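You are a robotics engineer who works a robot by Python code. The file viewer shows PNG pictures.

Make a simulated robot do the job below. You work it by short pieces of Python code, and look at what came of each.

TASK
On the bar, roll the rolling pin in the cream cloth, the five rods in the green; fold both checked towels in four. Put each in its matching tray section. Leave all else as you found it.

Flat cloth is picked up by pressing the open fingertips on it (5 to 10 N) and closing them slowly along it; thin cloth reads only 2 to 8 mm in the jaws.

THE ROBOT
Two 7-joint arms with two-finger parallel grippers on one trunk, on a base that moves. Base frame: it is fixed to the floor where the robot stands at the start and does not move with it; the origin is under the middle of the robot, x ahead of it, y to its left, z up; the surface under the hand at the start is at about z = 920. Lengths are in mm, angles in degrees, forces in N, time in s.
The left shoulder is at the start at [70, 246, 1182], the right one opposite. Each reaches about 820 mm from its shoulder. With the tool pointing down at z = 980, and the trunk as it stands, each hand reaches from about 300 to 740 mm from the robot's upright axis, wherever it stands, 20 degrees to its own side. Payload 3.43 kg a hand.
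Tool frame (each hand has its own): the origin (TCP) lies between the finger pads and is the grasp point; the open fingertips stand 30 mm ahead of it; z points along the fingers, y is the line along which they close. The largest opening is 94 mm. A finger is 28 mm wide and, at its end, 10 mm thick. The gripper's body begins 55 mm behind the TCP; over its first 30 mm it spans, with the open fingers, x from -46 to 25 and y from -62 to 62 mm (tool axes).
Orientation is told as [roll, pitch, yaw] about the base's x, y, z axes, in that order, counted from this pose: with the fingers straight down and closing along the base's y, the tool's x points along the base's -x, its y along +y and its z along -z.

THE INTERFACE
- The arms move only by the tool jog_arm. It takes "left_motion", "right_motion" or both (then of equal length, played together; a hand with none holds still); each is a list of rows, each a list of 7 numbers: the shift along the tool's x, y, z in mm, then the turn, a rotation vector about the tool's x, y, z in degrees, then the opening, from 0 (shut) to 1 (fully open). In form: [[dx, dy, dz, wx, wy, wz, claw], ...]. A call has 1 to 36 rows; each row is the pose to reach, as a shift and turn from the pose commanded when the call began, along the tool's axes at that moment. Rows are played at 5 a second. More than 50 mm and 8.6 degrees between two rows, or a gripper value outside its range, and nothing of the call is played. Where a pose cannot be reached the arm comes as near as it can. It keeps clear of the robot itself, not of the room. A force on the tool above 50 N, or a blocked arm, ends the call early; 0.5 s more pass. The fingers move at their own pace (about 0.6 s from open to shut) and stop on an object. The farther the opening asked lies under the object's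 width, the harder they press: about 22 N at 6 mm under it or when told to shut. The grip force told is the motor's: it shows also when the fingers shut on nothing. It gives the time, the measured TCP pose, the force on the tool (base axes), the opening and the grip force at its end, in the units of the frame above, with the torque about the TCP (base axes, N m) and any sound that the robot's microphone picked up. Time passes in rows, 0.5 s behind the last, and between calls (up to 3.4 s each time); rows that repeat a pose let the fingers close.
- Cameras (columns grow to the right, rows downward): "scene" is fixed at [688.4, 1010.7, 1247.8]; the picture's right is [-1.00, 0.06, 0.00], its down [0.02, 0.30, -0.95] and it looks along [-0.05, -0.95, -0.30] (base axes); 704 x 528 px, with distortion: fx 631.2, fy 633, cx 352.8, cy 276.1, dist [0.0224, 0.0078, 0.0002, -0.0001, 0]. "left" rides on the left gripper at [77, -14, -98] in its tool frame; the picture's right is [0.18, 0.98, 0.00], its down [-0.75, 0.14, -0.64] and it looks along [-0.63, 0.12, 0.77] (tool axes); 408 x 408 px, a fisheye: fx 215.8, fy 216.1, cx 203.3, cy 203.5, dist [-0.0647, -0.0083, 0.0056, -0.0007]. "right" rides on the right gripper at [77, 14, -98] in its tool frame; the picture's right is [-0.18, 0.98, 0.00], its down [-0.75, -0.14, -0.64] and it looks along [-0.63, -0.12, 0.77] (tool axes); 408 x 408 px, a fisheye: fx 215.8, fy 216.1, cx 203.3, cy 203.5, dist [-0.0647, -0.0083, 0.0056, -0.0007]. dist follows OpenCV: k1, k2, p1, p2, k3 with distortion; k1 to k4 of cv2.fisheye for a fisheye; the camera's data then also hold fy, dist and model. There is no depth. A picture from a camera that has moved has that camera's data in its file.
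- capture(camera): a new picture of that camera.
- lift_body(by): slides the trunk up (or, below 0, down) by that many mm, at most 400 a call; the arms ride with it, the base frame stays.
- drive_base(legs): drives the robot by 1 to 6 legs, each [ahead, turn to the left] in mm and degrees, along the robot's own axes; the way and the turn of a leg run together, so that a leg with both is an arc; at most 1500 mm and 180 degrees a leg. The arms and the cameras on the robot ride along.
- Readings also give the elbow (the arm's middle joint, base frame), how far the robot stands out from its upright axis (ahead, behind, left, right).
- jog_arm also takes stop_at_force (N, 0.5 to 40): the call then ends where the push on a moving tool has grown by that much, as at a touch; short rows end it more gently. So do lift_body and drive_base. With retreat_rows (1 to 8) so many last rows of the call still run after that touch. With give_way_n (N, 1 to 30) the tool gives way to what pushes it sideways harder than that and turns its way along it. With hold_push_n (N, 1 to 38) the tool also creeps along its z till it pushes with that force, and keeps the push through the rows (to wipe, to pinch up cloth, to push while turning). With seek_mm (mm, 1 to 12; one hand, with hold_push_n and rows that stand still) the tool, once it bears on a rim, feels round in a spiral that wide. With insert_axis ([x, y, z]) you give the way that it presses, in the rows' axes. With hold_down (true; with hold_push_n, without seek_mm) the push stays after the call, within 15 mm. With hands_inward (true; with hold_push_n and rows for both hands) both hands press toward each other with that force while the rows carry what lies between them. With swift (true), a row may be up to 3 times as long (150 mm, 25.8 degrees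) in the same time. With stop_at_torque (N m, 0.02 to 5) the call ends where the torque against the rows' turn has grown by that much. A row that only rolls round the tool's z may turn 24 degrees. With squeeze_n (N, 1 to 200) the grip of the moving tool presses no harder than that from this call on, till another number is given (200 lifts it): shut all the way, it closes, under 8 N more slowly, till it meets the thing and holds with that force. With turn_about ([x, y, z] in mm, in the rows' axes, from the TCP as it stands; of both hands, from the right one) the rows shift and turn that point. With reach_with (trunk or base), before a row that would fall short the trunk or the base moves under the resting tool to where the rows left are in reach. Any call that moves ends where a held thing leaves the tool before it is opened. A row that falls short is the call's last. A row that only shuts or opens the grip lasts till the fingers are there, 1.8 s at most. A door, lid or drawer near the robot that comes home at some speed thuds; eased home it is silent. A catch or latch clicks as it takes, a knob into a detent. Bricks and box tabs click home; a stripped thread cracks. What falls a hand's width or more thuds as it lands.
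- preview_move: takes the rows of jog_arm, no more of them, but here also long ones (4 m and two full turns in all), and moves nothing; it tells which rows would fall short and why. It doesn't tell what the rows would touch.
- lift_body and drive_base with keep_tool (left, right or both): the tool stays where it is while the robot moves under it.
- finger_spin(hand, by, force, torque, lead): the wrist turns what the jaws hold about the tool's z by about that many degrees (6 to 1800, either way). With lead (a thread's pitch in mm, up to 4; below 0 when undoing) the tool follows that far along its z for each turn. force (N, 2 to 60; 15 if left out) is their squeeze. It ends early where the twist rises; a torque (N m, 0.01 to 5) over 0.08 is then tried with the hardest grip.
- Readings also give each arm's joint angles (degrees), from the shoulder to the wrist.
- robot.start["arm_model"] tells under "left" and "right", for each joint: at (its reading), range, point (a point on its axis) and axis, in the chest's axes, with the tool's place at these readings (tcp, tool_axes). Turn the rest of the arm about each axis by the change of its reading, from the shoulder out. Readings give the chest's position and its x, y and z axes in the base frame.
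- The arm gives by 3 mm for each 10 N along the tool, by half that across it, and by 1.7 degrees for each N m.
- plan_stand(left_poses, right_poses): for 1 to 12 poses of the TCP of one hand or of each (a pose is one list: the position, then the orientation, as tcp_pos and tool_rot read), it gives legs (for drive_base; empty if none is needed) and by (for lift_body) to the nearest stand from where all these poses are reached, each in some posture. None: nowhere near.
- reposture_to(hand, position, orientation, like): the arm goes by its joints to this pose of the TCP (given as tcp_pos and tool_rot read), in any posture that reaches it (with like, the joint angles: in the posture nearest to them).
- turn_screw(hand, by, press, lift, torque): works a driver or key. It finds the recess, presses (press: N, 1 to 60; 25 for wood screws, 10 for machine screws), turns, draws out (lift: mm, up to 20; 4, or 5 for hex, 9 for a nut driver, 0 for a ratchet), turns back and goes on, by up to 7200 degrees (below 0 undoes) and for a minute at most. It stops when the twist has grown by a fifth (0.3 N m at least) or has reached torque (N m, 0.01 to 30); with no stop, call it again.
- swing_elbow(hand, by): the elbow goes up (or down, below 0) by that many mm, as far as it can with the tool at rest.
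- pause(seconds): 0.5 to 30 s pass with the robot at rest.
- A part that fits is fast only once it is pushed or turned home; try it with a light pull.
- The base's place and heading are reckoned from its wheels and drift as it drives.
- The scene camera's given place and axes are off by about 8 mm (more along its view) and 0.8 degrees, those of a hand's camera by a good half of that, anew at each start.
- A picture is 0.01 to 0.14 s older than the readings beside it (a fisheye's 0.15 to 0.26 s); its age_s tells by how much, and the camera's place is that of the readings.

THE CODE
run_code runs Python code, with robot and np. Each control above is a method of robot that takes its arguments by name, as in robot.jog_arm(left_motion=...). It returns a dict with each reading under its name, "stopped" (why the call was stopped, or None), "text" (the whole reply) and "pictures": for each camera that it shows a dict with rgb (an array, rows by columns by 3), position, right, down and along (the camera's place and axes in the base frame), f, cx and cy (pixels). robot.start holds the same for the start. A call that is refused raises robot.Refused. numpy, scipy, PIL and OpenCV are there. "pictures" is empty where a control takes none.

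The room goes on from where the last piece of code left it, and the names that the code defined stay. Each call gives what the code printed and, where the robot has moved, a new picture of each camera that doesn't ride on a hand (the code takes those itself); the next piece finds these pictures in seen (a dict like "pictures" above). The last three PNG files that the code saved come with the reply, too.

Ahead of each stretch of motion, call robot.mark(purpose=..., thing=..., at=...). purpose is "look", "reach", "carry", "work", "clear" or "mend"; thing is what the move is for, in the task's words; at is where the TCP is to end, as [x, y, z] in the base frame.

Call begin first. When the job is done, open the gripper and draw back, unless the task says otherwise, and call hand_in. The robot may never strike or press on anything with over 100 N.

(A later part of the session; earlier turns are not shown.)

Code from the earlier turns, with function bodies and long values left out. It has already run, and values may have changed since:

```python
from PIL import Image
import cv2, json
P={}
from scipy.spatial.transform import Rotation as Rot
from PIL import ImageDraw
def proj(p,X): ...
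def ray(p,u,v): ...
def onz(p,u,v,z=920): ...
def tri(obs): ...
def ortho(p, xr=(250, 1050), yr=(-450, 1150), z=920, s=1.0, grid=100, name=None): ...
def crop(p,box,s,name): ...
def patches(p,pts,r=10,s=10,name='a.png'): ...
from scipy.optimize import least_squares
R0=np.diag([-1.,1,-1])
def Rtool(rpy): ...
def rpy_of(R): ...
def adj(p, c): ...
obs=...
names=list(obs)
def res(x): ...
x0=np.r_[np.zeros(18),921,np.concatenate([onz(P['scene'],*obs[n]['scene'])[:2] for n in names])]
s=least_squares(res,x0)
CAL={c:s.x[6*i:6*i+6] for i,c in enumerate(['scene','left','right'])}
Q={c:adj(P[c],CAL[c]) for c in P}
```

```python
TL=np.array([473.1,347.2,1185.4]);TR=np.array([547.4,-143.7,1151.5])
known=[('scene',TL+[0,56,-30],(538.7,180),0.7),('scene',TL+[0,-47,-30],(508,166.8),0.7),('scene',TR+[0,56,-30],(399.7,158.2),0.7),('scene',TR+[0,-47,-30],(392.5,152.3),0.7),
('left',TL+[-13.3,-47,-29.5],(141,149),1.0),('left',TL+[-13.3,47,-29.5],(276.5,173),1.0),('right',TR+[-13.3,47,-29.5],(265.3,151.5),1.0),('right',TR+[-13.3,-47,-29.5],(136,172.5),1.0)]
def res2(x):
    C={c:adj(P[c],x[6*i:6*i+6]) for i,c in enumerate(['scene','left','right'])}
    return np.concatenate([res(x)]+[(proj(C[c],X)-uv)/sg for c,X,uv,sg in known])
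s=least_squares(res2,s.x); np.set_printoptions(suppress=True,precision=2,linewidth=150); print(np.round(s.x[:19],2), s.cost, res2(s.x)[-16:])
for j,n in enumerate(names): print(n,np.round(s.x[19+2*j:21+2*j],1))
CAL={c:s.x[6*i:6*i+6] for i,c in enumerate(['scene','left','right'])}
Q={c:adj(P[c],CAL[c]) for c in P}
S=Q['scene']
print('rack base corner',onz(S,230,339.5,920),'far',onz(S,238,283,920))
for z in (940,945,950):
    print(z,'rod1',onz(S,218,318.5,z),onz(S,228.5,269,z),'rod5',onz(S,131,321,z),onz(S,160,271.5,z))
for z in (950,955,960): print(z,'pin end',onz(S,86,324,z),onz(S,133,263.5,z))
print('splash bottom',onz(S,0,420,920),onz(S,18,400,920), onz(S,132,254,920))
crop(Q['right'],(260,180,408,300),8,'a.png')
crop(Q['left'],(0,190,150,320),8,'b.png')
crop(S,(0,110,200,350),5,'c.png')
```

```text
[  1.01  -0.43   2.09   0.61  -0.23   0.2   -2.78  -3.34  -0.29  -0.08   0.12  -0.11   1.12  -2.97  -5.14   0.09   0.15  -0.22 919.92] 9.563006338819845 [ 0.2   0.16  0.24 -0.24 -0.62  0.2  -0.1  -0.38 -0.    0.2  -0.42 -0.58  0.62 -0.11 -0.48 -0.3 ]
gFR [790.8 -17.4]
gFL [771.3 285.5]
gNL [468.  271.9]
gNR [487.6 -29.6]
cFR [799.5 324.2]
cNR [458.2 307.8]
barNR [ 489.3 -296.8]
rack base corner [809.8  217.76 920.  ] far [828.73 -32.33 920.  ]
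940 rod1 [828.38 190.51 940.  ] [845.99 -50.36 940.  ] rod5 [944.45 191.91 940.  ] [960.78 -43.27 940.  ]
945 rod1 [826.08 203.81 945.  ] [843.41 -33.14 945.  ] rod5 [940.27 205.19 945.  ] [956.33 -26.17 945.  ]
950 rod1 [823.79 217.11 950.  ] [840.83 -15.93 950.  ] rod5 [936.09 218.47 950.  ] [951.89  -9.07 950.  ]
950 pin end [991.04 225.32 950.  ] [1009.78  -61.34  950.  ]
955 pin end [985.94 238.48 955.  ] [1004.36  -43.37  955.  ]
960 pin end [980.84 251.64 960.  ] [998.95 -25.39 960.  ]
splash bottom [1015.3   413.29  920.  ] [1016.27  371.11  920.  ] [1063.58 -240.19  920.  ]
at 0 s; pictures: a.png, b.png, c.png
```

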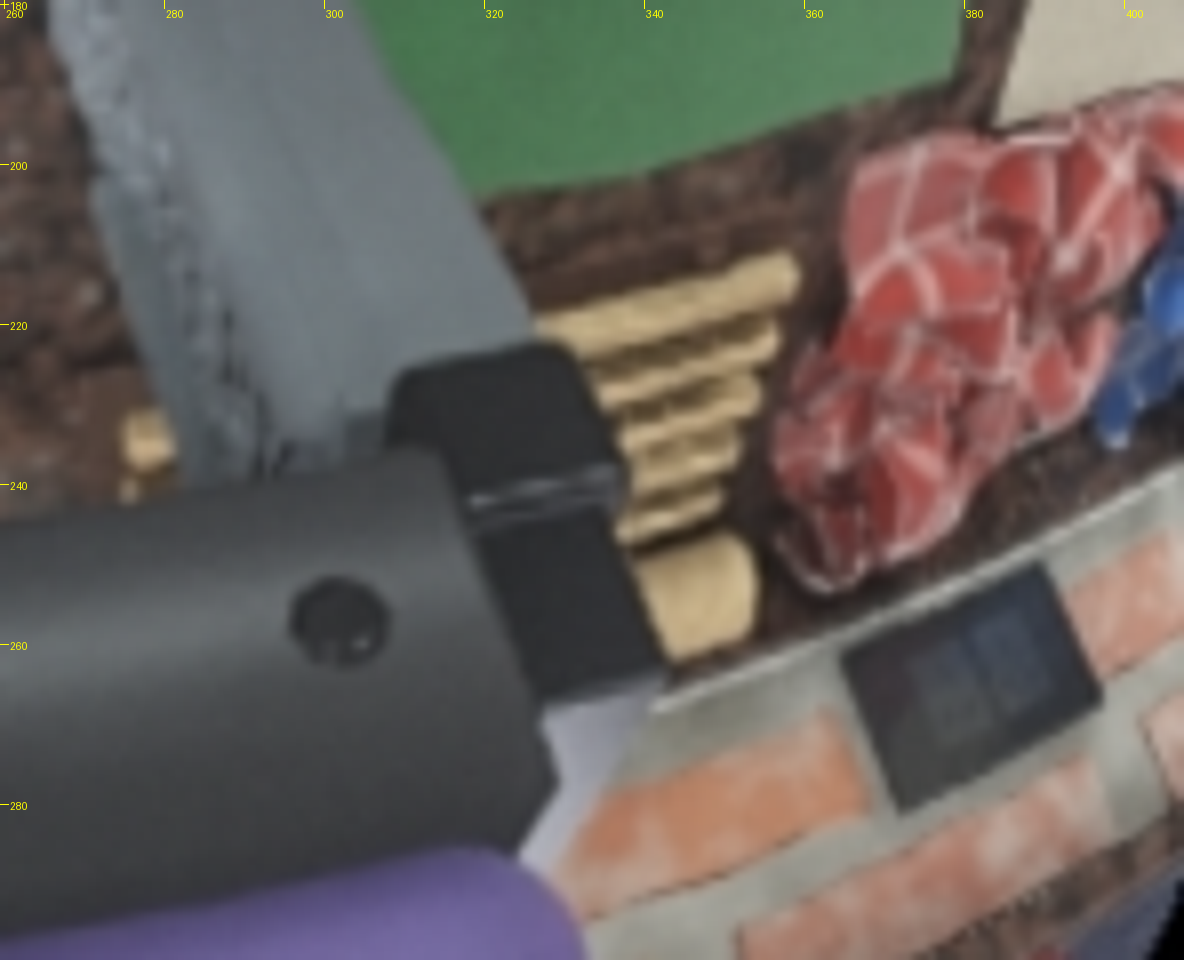

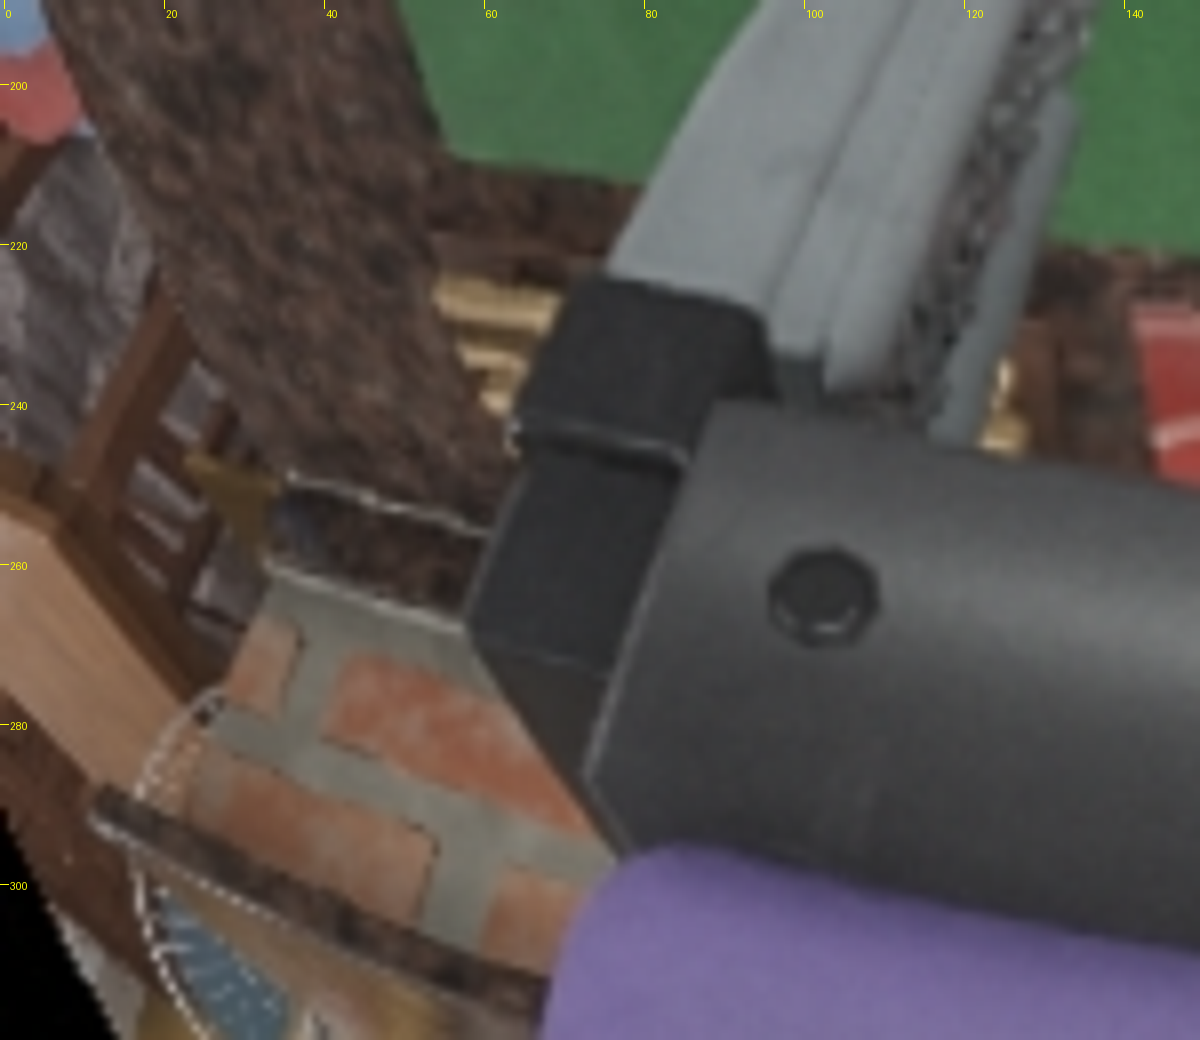

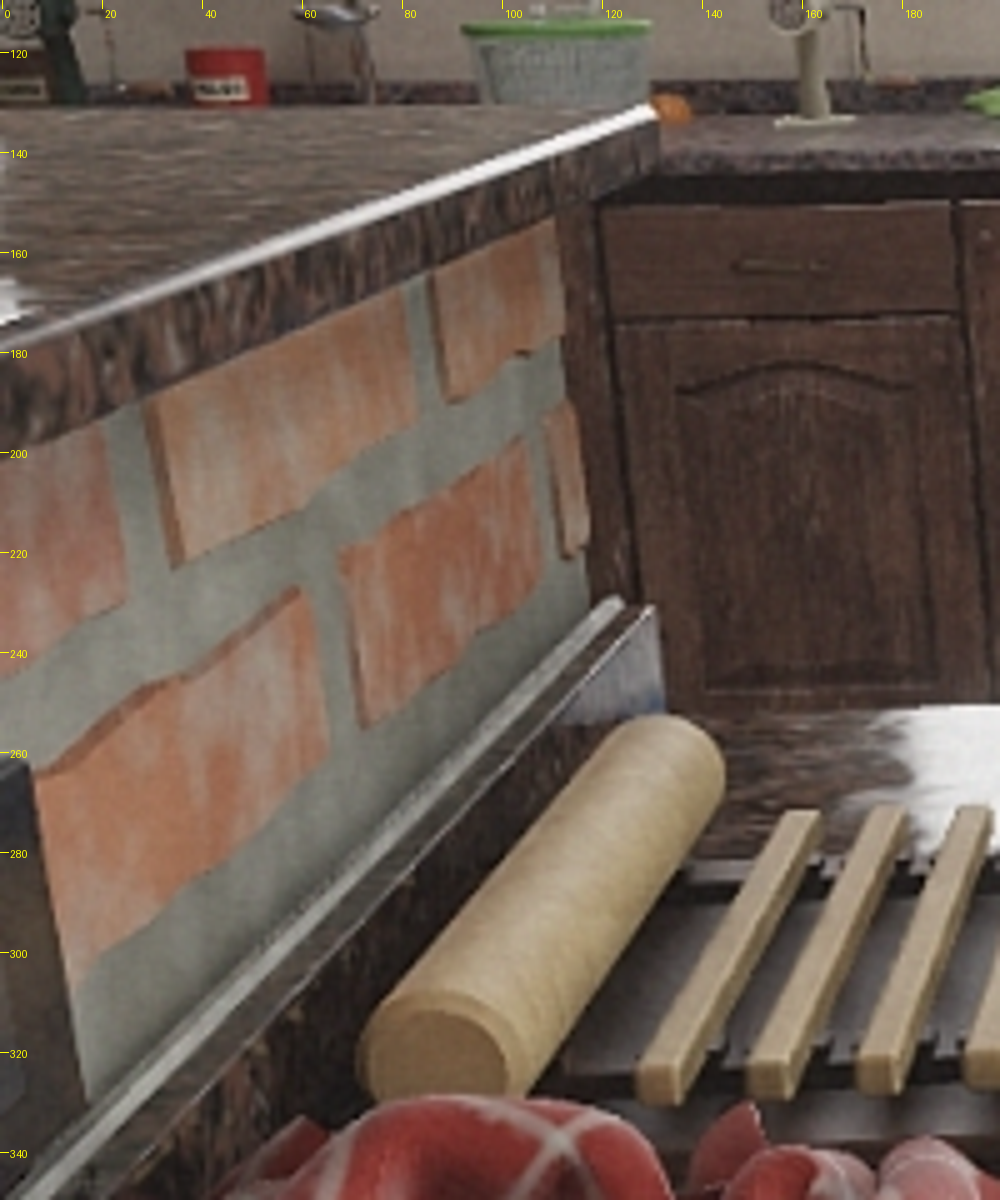

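```python
L=Q['left'];Rr=Q['right']
print('rod1 left end',tri([(S,218,319),(Rr,358.3,213)]))
print('rod1 right end',tri([(S,228.5,269),(L,54,226),(Rr,275.5,234.5)]))
print('rod5 left end',tri([(S,131,321.5),(Rr,349.5,242)]))
print('pin left end',tri([(S,86,324),(Rr,353.5,254.5)]))
print('splash top end',tri([(S,130,230.5),(L,33,259.5)]))
print('bar top corner',tri([(S,130.5,131),(L,11,292.5)]),tri([(S,131,144),(L,12.5,288)]))
# bar edge
print([onz(L,*uv) for uv in [(184,81),(280,96.5),(349,119),(100,83)]], onz(Rr,105.8,98.6), onz(Rr,270,55))
AM=robot.start['arm_model']
def fk(h,q,full=False):
    m=AM[h]; R=np.eye(3); t=np.zeros(3); pts=[];axs=[]
    for i in range(7):
        a=np.array(m['axis'][i]);a=a/np.linalg.norm(a);p=np.array(m['point'][i])
        pts.append(R@p+t);axs.append(R@a)
        Ri=Rot.from_rotvec(a*np.radians(q[i]-m['at'][i])).as_matrix()
        t=t+R@(p-Ri@p); R=R@Ri
    X=R@np.array(m['tcp'])+t; T=R@np.array(m['tool_axes']).T
    return (X,T,np.array(pts),np.array(axs)) if full else (X,T)
def ik(h,X,T,q0=None,margin=3,reg=0.003):
    m=AM[h]; rg=np.array(m['range']); q0=np.array(m['at'] if q0 is None else q0,float)
    lo=rg[:,0]+margin;hi=rg[:,1]-margin
    def f(q):
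        x,t=fk(h,q); return np.r_[x-X,np.degrees(Rot.from_matrix(t@T.T).as_rotvec())*3,(q-q0)*reg]
    s=least_squares(f,np.clip(q0,lo+1e-3,hi-1e-3),bounds=(lo,hi),max_nfev=80)
    r=f(s.x); return s.x,np.linalg.norm(r[:3]),np.linalg.norm(r[3:6])/3
print(fk('left',AM['left']['at']))
import inspect
print([m for m in dir(robot) if not m.startswith('_')])
print(robot.plan_stand(right_poses=[[995,100,985,0,-30,94]]))
print(robot.plan_stand(right_poses=[[995,100,985,0,-30,-86]]))
```

```text
rod1 left end (array([823.67, 206.01, 942.93]), [array([1.7, 1.5]), array([0. , 1.2])])
rod1 right end (array([841.09, -30.08, 943.11]), [array([1.2, 1.5]), array([-0.1,  0.3]), array([0.1, 1. ])])
rod5 left end (array([936.01, 215.5 , 946.58]), [array([1. , 1.1]), array([0. , 0.6])])
pin left end (array([984.24, 246.14, 960.14]), [array([-1.2, -1.7]), array([-0. , -0.8])])
splash top end (array([1058.85, -227.67,  971.54]), [array([-0.1, -0.4]), array([ 0.1, -0.2])])
bar top corner (array([1048.4 , -266.93, 1158.72]), [array([-0.1, -0.4]), array([ 0.1, -0.2])]) (array([1051.22, -269.94, 1135.11]), [array([-0.3, -1.1]), array([ 0.1, -0.5])])
[array([442.38, 306.15, 920.  ]), array([429.8, 471.1, 920. ]), array([413.24, 637.66, 920.  ]), array([453.69, 154.21, 920.  ])] [ 488.5  -295.66  920.  ] [468.93 -26.46 920.  ]
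(array([472.8, 347.2,   3.6]), array([[-1., -0.,  0.],
       [-0.,  1.,  0.],
       [-0.,  0., -1.]]))
['Refused', 'start']
{'stopped': None, 'text': 'legs: None\nby: None', 'legs': None, 'by': None, 'pictures': {}}
{'stopped': None, 'text': 'legs: [[0.0, 56.3], [270.4, 0.0], [0.0, 3.7]]\nby: 0.0', 'legs': [[0.0, 56.3], [270.4, 0.0], [0.0, 3.7]], 'by': 0.0, 'pictures': {}}
at 0 s; pictures: scene
```

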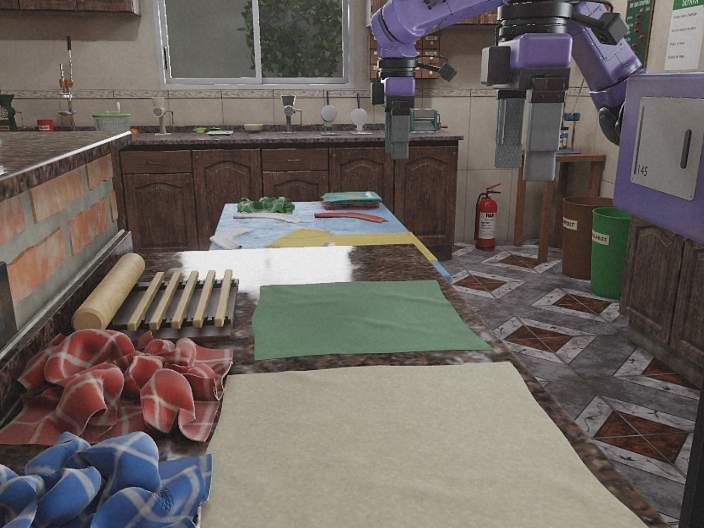

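```python
TH=4.43
RB=Rot.from_euler('z',TH,degrees=True).as_matrix()   # bar axes (u,v,z) in the base frame
def Rz(a): return Rot.from_euler('z',a,degrees=True).as_matrix()
def Ry(a): return Rot.from_euler('y',a,degrees=True).as_matrix()
def Rx(a): return Rot.from_euler('x',a,degrees=True).as_matrix()
def ori(yaw,tilt=0,side=0):
    # bar frame; tilt>0: hand leans away from the robot (fingers point back); side: lean about u
    return Ry(tilt)@Rx(side)@Rz(yaw)@R0
def chest(X,T,stand,zc=1182):
    u,v,hd=stand; M=Rz(-hd)
    return M@(np.array(X,float)-[u,v,zc]),M@T
def hold(c,T,a=5): # TCP so that the fingertips stand a mm beyond point c
    return np.array(c,float)-T[:,2]*(30-a)
def test(h,seq,stand,zc=1182):
    q=None;out=[]
    for X,T in seq:
        q,e,er=ik(h,*chest(X,T,stand,zc),q0=q,margin=5); out.append(round(e+3*er))
    return out,q
def seqs(uc,vc,sp=75):
    o={}
    for h,yaw,sg in(('right',90,-1),('left',-90,1)):
        s=[((500,vc+sg*sp,950),ori(yaw))]
        for t in(-40,0,40): T=ori(yaw,t); s.append((hold((uc,vc+sg*sp,945),T),T))
        o[h]=s
    return o
pin=[(hold((1000,20,956),ori(90,-22)),ori(90,-22)),(hold((590,435,945),ori(90,0)),ori(90,0))]
import time;t=time.time()
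for st in [(180,150,40),(180,200,30),(180,250,30),(180,250,20),(180,300,30),(180,300,20),(180,350,20)]:
    for zc in (1182,1240):
        o=seqs(620,435)
        print(st,zc,'pin',test('right',pin,st,zc)[0],'R',test('right',o['right'],st,zc)[0],'L',test('left',o['left'],st,zc)[0])
print(time.time()-t)
```

```text
(180, 150, 40) 1182 pin [0, 0] R [0, 0, 0, 0] L [0, 0, 0, 75]
(180, 150, 40) 1240 pin [0, 0] R [0, 0, 0, 0] L [0, 0, 0, 81]
(180, 200, 30) 1182 pin [0, 0] R [0, 0, 0, 0] L [0, 0, 0, 22]
(180, 200, 30) 1240 pin [0, 0] R [0, 0, 0, 0] L [0, 0, 0, 30]
(180, 250, 30) 1182 pin [0, 0] R [0, 0, 0, 0] L [0, 0, 0, 22]
(180, 250, 30) 1240 pin [0, 0] R [0, 0, 0, 0] L [0, 0, 0, 29]
(180, 250, 20) 1182 pin [0, 0] R [0, 0, 0, 0] L [0, 0, 0, 0]
(180, 250, 20) 1240 pin [0, 0] R [0, 0, 0, 0] L [0, 0, 0, 0]
(180, 300, 30) 1182 pin [0, 0] R [0, 2, 0, 0] L [0, 0, 0, 27]
(180, 300, 30) 1240 pin [0, 0] R [0, 0, 0, 0] L [0, 0, 0, 35]
(180, 300, 20) 1182 pin [0, 0] R [0, 0, 0, 0] L [0, 0, 0, 0]
(180, 300, 20) 1240 pin [0, 0] R [0, 0, 0, 0] L [0, 0, 0, 0]
(180, 350, 20) 1182 pin [0, 0] R [0, 2, 0, 0] L [0, 0, 0, 0]
(180, 350, 20) 1240 pin [0, 0] R [0, 0, 0, 0] L [0, 0, 0, 0]
11.395215034484863
at 0 s; pictures: none, as the robot has not moved
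```

```python
ST={'r':robot.start,'M':RB.T.copy(),'t':np.zeros(3)}   # bar = M@told+t
def toB(X): return ST['M']@np.array(X,float)+ST['t']
def toT(X): return ST['M'].T@(np.array(X,float)-ST['t'])
def camB(p,c):
    q=adj(p,CAL[c]); M,t=((RB.T,np.zeros(3)) if c=='scene' else (ST['M'],ST['t']))
    q['position']=M@q['position']+t
    for k in('right','down','along'): q[k]=M@q[k]
    q['raw']=p; q['cam']=c
    return q
def cap(c): return camB(robot.capture(camera=c)['pictures'][c],c)
def pose(h):
    r=ST['r']; return toB(r[h+'_tcp_pos']),ST['M']@Rtool(r[h+'_tool_rot'])
def stand():
    x,y,hd=ST['r']['robot x, y, heading']; X=toB([x,y,0])
    return X[0],X[1],hd+np.degrees(np.arctan2(ST['M'][1,0],ST['M'][0,0]))
def upd(r,show=True):
    if 'left_tcp_pos' in r: ST['r']=r
    if show:
        print('t',r.get('time_s'),'stopped:',r['stopped'],'stand',np.round(stand(),1),'chest z',r['chest position'][2])
        for h in('left','right'):
            X,T=pose(h); print(' ',h,np.round(X,1),'z',np.round(T[:,2],2),'y',np.round(T[:,1],2),'w',r[h+'_grip_width'],'gf',r[h+'_finger_force'],'F',r[h+'_ft_force'],'q',np.round(r[h+'_joint angles']).astype(int))
        known=('time_s','left_','right_','trunk travel','robot x','stands out','chest ')
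        ex=[l for l in r['text'].split('\n') if l.strip() and not l.startswith(known)]
        if ex: print('  ',ex)
    return r
def mark(purpose,thing,at): robot.mark(purpose=purpose,thing=thing,at=[float(round(a,1)) for a in toT(at)])
B0={c:camB(P[c],c) for c in P}
robot.mark(purpose='reach',thing='rolling pin',at=[985,97,980])
upd(robot.drive_base(legs=[[0,58.9],[312,0]]))
V1={c:cap(c) for c in('left','right')}
for c in V1:
    im=Image.fromarray(V1[c]['rgb']); im.resize((816,816),Image.LANCZOS).save(f'{c}.png')
upd(robot.drive_base(legs=[[0,-34.5]]))
V2={c:cap(c) for c in('left','right','scene')}
W=Image.new('RGB',(1632,816))
for i,c in enumerate(('left','right')): W.paste(Image.fromarray(V2[c]['rgb']).resize((816,816),Image.LANCZOS),(816*i,0))
W.save('a.png')
```

```text
t 4.8 stopped: None stand [176.6 257.5  55.1] chest z 1182.1
  left [ 162.1  840.9 1186.8] z [ 0.  0. -1.] y [-0.82  0.57  0.  ] w 94.0 gf 0.1 F [-0.1, -1.3, 0.2] q [160 -16 -31  97  51 -89  -7]
  right [ 606.2  619.2 1153. ] z [ 0.  0. -1.] y [-0.82  0.58  0.  ] w 94.0 gf 0.1 F [-0.5, 0.7, 0.2] q [150   2  19  81  13 -85  44]
t 7.1 stopped: None stand [175.1 254.7  19.1] chest z 1182.1
  left [ 508.3  739.6 1185.4] z [ 0.  0. -1.] y [-0.33  0.94  0.  ] w 94.0 gf 0.1 F [0.0, -1.3, 0.4] q [160 -16 -31  97  50 -89  -7]
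  right [ 739.1  300.  1151.9] z [ 0. -0. -1.] y [-0.33  0.95 -0.  ] w 94.0 gf 0.1 F [-0.2, -0.2, -0.2] q [150   2  19  81  13 -85  44]
at 7 s; pictures: scene, left.png, right.png, a.png
```

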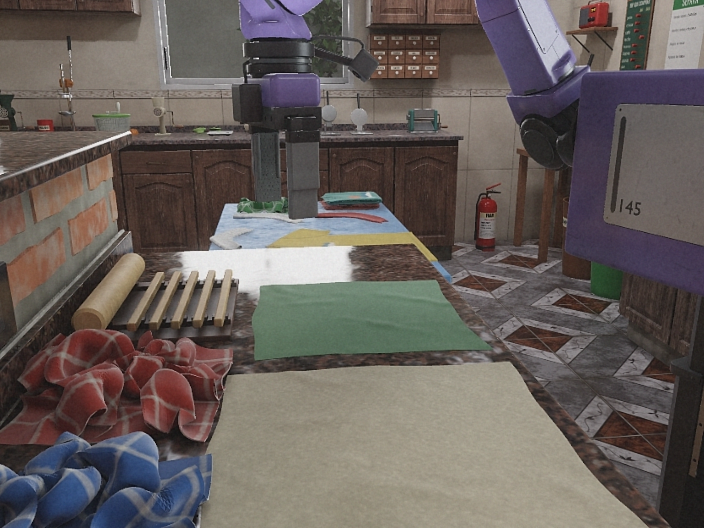

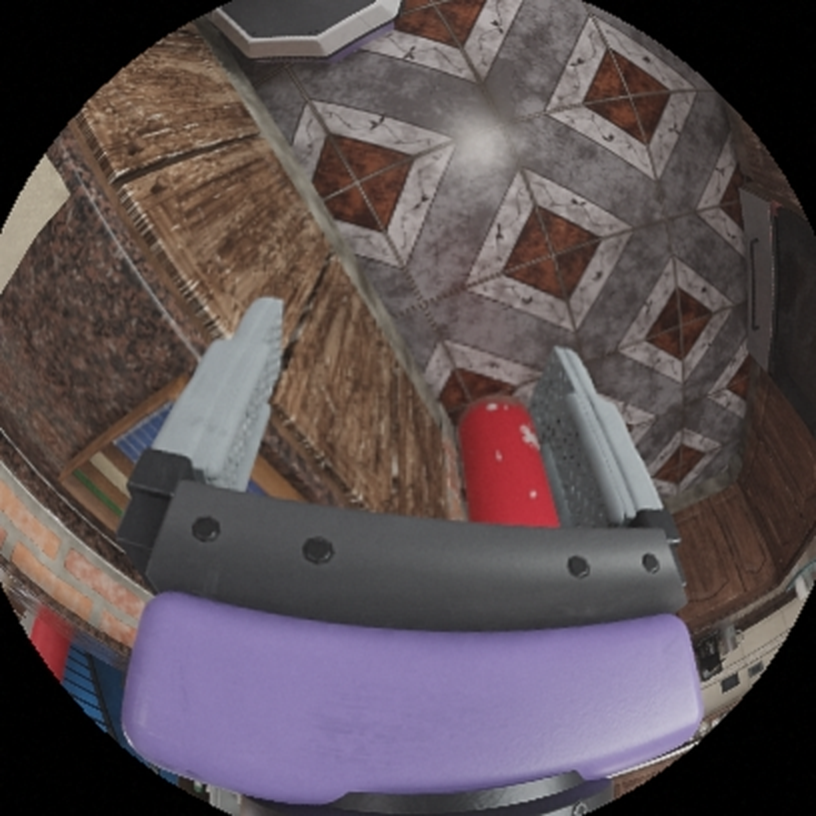

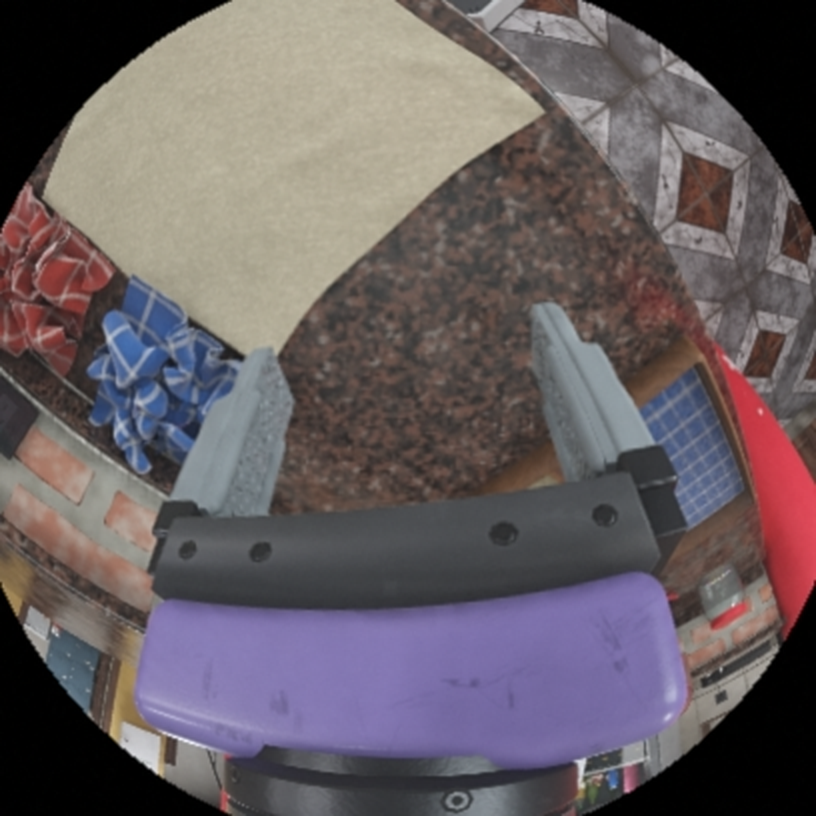

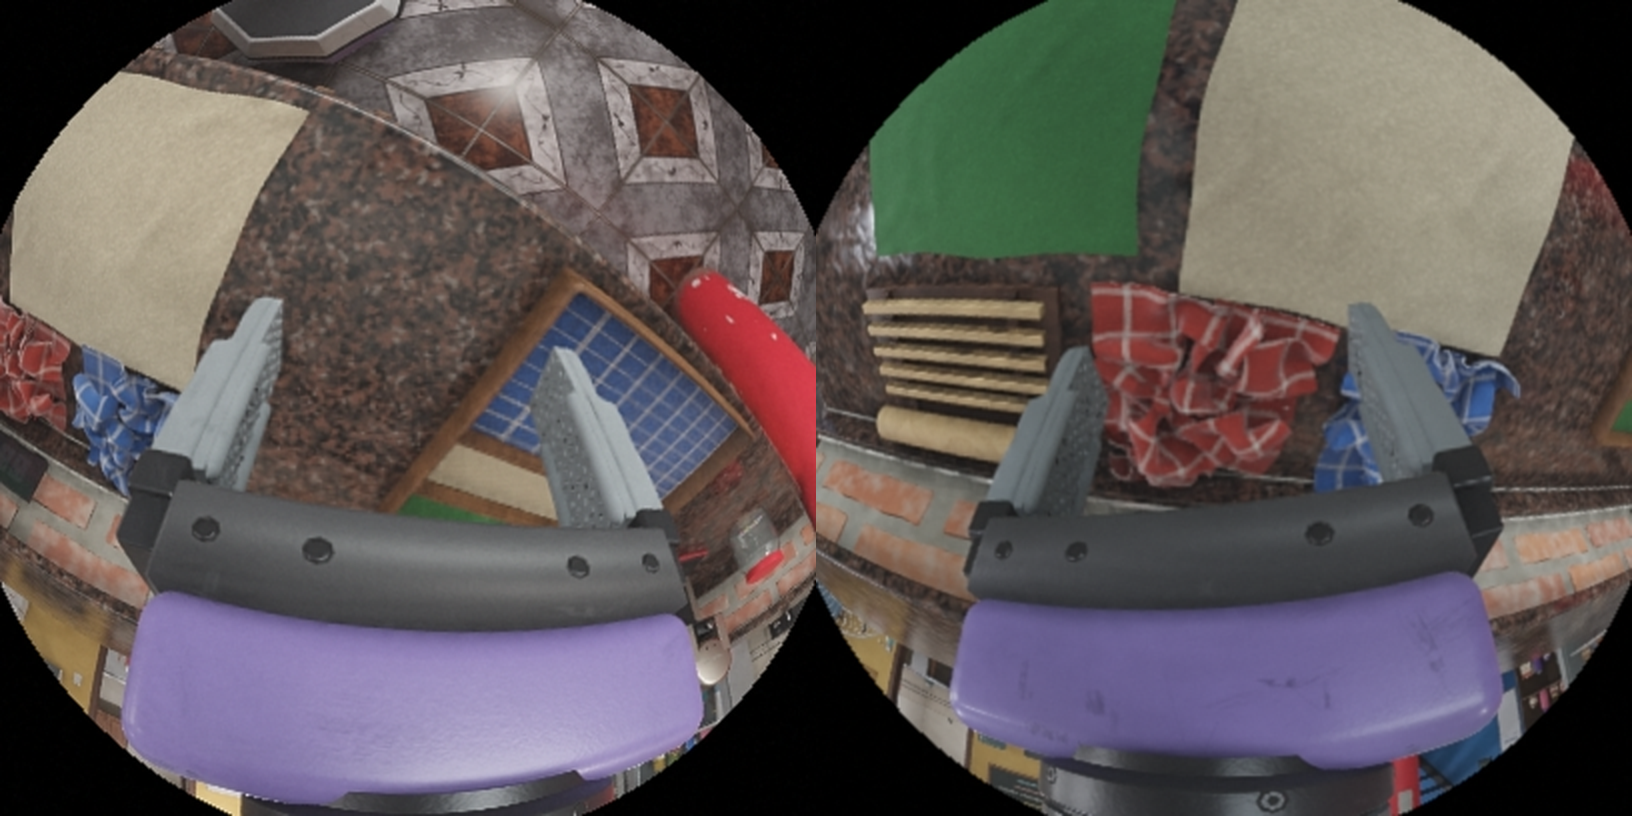

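```python
ortho(V2['left'],xr=(350,1100),yr=(200,1500),s=1.1,z=925,name='a.png')
ortho(V1['right'],xr=(350,1100),yr=(200,1500),s=1.1,z=925,name='b.png')
ortho(V2['right'],xr=(450,1100),yr=(-200,900),s=1.3,name='c.png')
print('post base',onz(V1['left'],245,200,0),onz(V2['left'],348,137,0),onz(B0['left'],388,112,0))
```

```text
post base [ 266.05 1848.43    0.  ] [ 255.29 1852.6     0.  ] [ 328.76 1833.08    0.  ]
at 7 s; pictures: a.png, b.png, c.png
```

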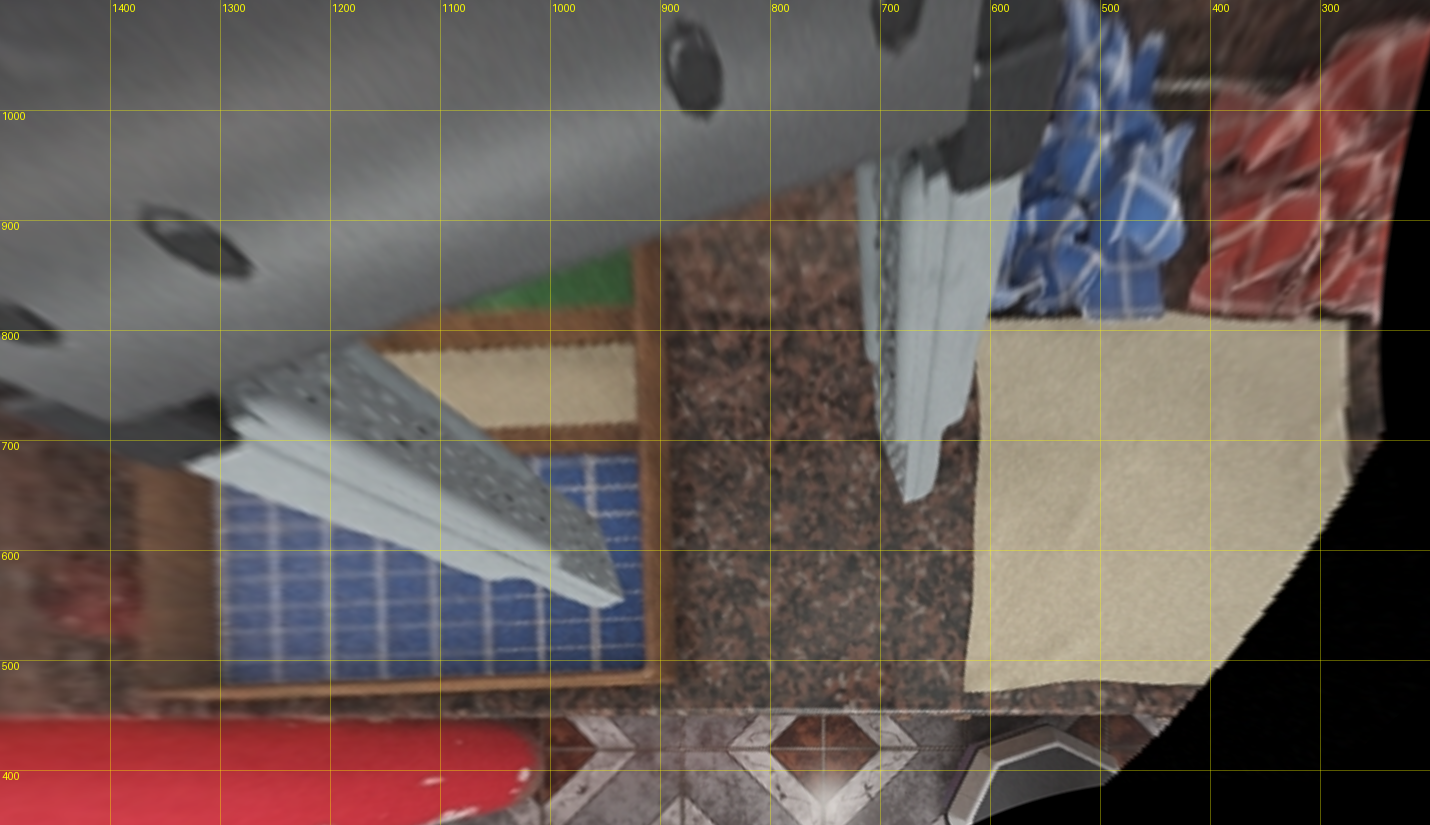

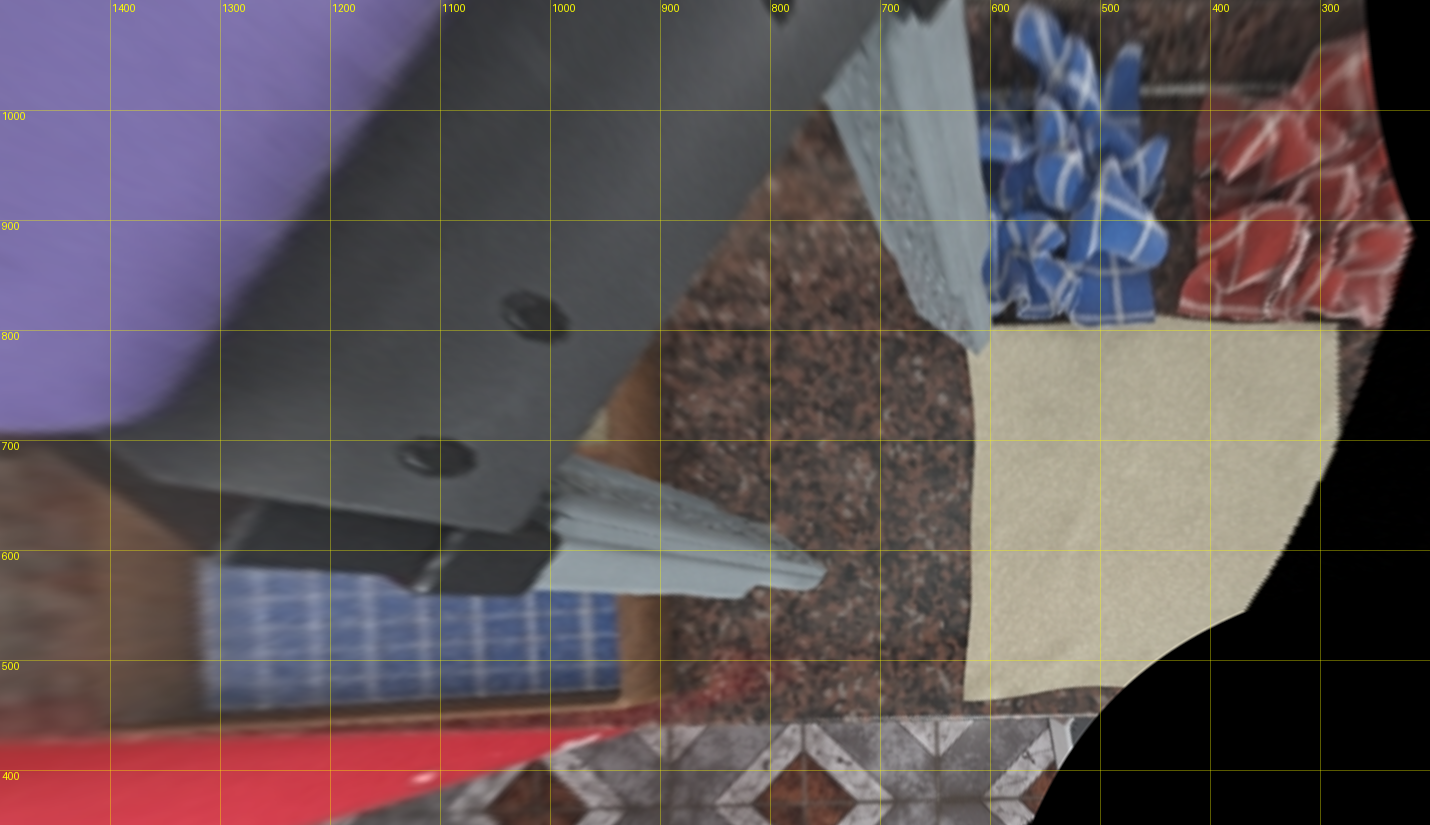

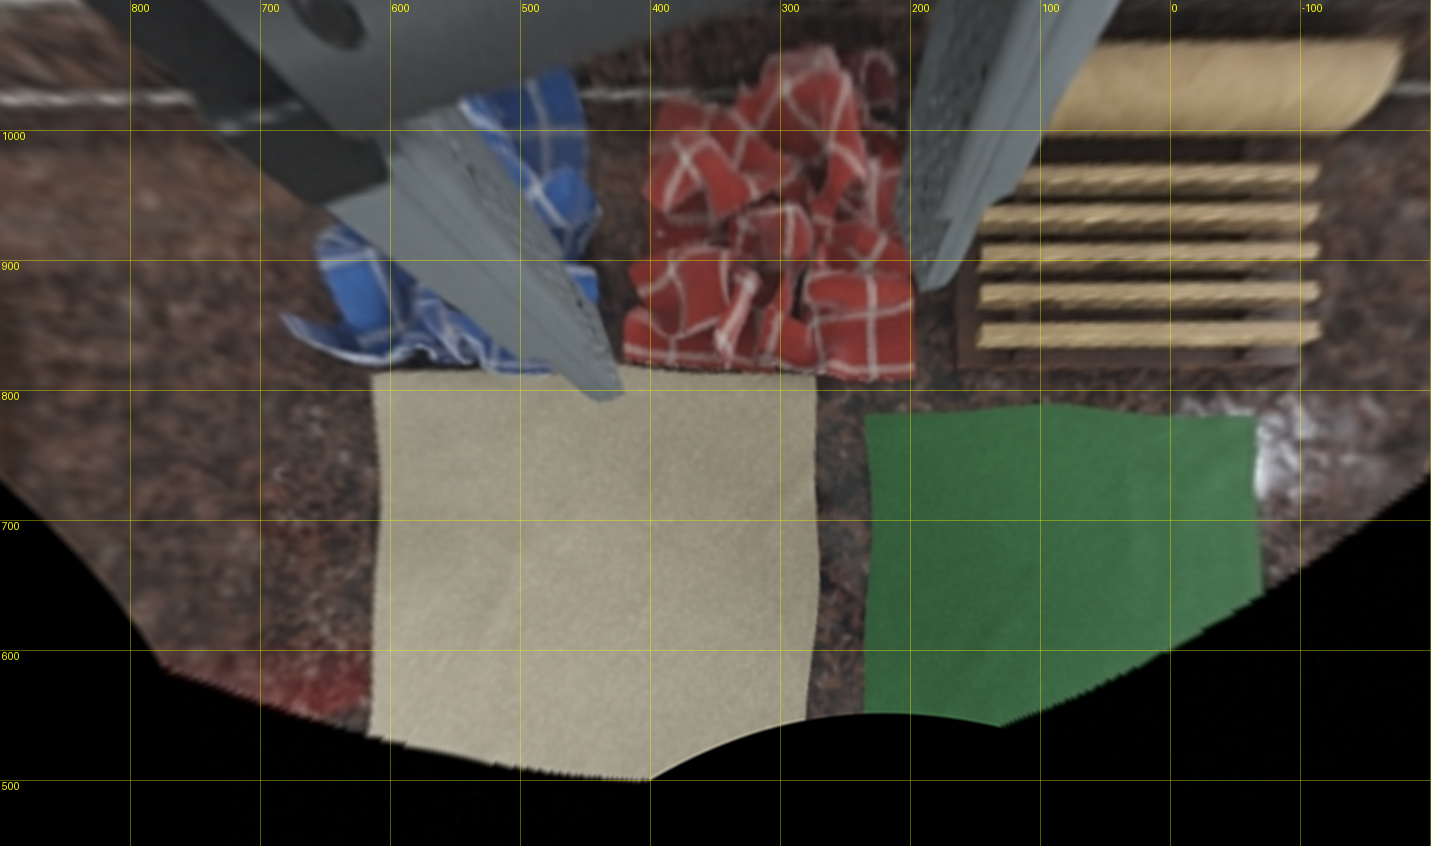

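```python
def gmask(p):
    # picture mask: outside of the gripper and inside the fisheye circle
    h,w=p['rgb'].shape[:2]; m=np.ones((h,w),np.uint8)
    if p['cam']!='scene':
        yy,xx=np.mgrid[:h,:w]; m[np.hypot(xx-203.3,yy-203.5)>215]=0
        pl=np.array([(55,270),(64,225),(120,140),(148,140),(145,240),(258,255),(258,190),(272,165),(295,170),(345,255),(360,408),(50,408)])
        if p['cam']=='right': pl[:,0]=407-pl[:,0]
        if p.get('w',94)<85: pl=np.array([(50,408),(55,225),(110,135),(300,135),(352,225),(360,408)])
        cv2.fillPoly(m,[pl.astype(np.int32)],0)
    return m
UR=(470,1030);VR=(-290,890)
def omap(p,z=920):
    us=np.arange(UR[0],UR[1]);vs=np.arange(VR[0],VR[1]);U,V=np.meshgrid(us,vs,indexing='ij')
    X=np.stack([U,V,np.full_like(U,z)],-1).astype(float); uv=proj(p,X).astype(np.float32)
    im=cv2.remap(p['rgb'],uv[...,0],uv[...,1],cv2.INTER_CUBIC).astype(np.float32)
    m=cv2.remap(gmask(p),uv[...,0],uv[...,1],cv2.INTER_NEAREST)>0
    d=X-p['position']; dist=np.linalg.norm(d,axis=-1); res_=dist/p['f']/np.maximum(-d[...,2]/dist,0.05)
    b=cv2.GaussianBlur(im,(0,0),4); R,G,Bl=b[...,0],b[...,1],b[...,2]
    gran=(R>G-2)&(R<G*1.55)&(Bl<R+4)&(R<135)&(R>25)
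    g=im.mean(-1); g=cv2.GaussianBlur(g,(0,0),1.6)-cv2.GaussianBlur(g,(0,0),9)
    ok=m&gran&(res_<4.6)
    ok[(U>800)&(V>-120)&(V<185)]=False
    return g,ok
def match(a,b,r=20,sr=22,step=22,thr=0.62):
    ga,ma=omap(a);gb,mb=omap(b);out=[]
    ea=cv2.erode(ma.astype(np.uint8),np.ones((2*r+1,2*r+1),np.uint8),borderValue=0);eb=cv2.erode(mb.astype(np.uint8),np.ones((2*r+1,2*r+1),np.uint8),borderValue=0)
    gbp=np.pad(gb,sr)
    for i in range(r,ga.shape[0]-r,step):
        for j in range(r,ga.shape[1]-r,step):
            if not ea[i,j]: continue
            c=cv2.matchTemplate(gbp[i-r:i+r+1+2*sr,j-r:j+r+1+2*sr],ga[i-r:i+r+1,j-r:j+r+1],cv2.TM_CCOEFF_NORMED)
            k,l=np.unravel_index(c.argmax(),c.shape)
            if c[k,l]<thr or k in(0,2*sr) or l in(0,2*sr): continue
            ii,jj=i+k-sr,j+l-sr
            if not(0<=ii<eb.shape[0] and 0<=jj<eb.shape[1] and eb[ii,jj]): continue
            dk=0.5*(c[k-1,l]-c[k+1,l])/(c[k-1,l]-2*c[k,l]+c[k+1,l]);dl=0.5*(c[k,l-1]-c[k,l+1])/(c[k,l-1]-2*c[k,l]+c[k,l+1])
            out.append((UR[0]+i,VR[0]+j,UR[0]+ii+dk,VR[0]+jj+dl,c[k,l]))
    return np.array(out).reshape(-1,5)
VW={'L0':B0['left'],'R0':B0['right'],'S':B0['scene'],'L1':V1['left'],'R1':V1['right'],'L2':V2['left'],'R2':V2['right']}
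MT={}
import itertools
for a,b in itertools.combinations(VW,2):
    m=match(VW[a],VW[b])
    if len(m)>2: MT[a,b]=m; d=m[:,2:4]-m[:,:2]; print(a,b,len(m),np.median(d,0),d.std(0),m[:,:2].mean(0))
```

```text
L0 R0 3 [ 0.85 -1.45] [0.19 0.14] [ 490. -116.]
L0 L1 6 [-21.13  13.07] [0.25 1.09] [567.   646.67]
L0 R1 5 [-21.09  17.64] [0.22 0.88] [657.2 640.8]
L0 L2 25 [-13.42  11.64] [0.37 0.53] [561.28 675.12]
L0 R2 6 [-11.72  10.85] [0.22 0.24] [658.67 650.33]
L1 R1 15 [-1.27  1.73] [0.17 0.12] [531.07 700.93]
L1 L2 47 [ 9.58 -1.99] [1.05 0.84] [531.19 754.64]
R1 L2 56 [10.09 -6.55] [0.67 2.55] [642.04 761.25]
R1 R2 33 [ 9.5  -8.41] [0.68 1.21] [694.67 692.  ]
at 7 s; pictures: none, as the robot has not moved
```

```python
crop(V2['right'],(15,115,145,245),9,'a.png')
crop(V2['scene'],(230,160,340,230),10,'b.png')
patches(V2['right'],[(31,127),(160,127),(182,145),(344,177),(138,142)],name='c.png')
```

```text
at 7 s; pictures: a.png, b.png, c.png
```

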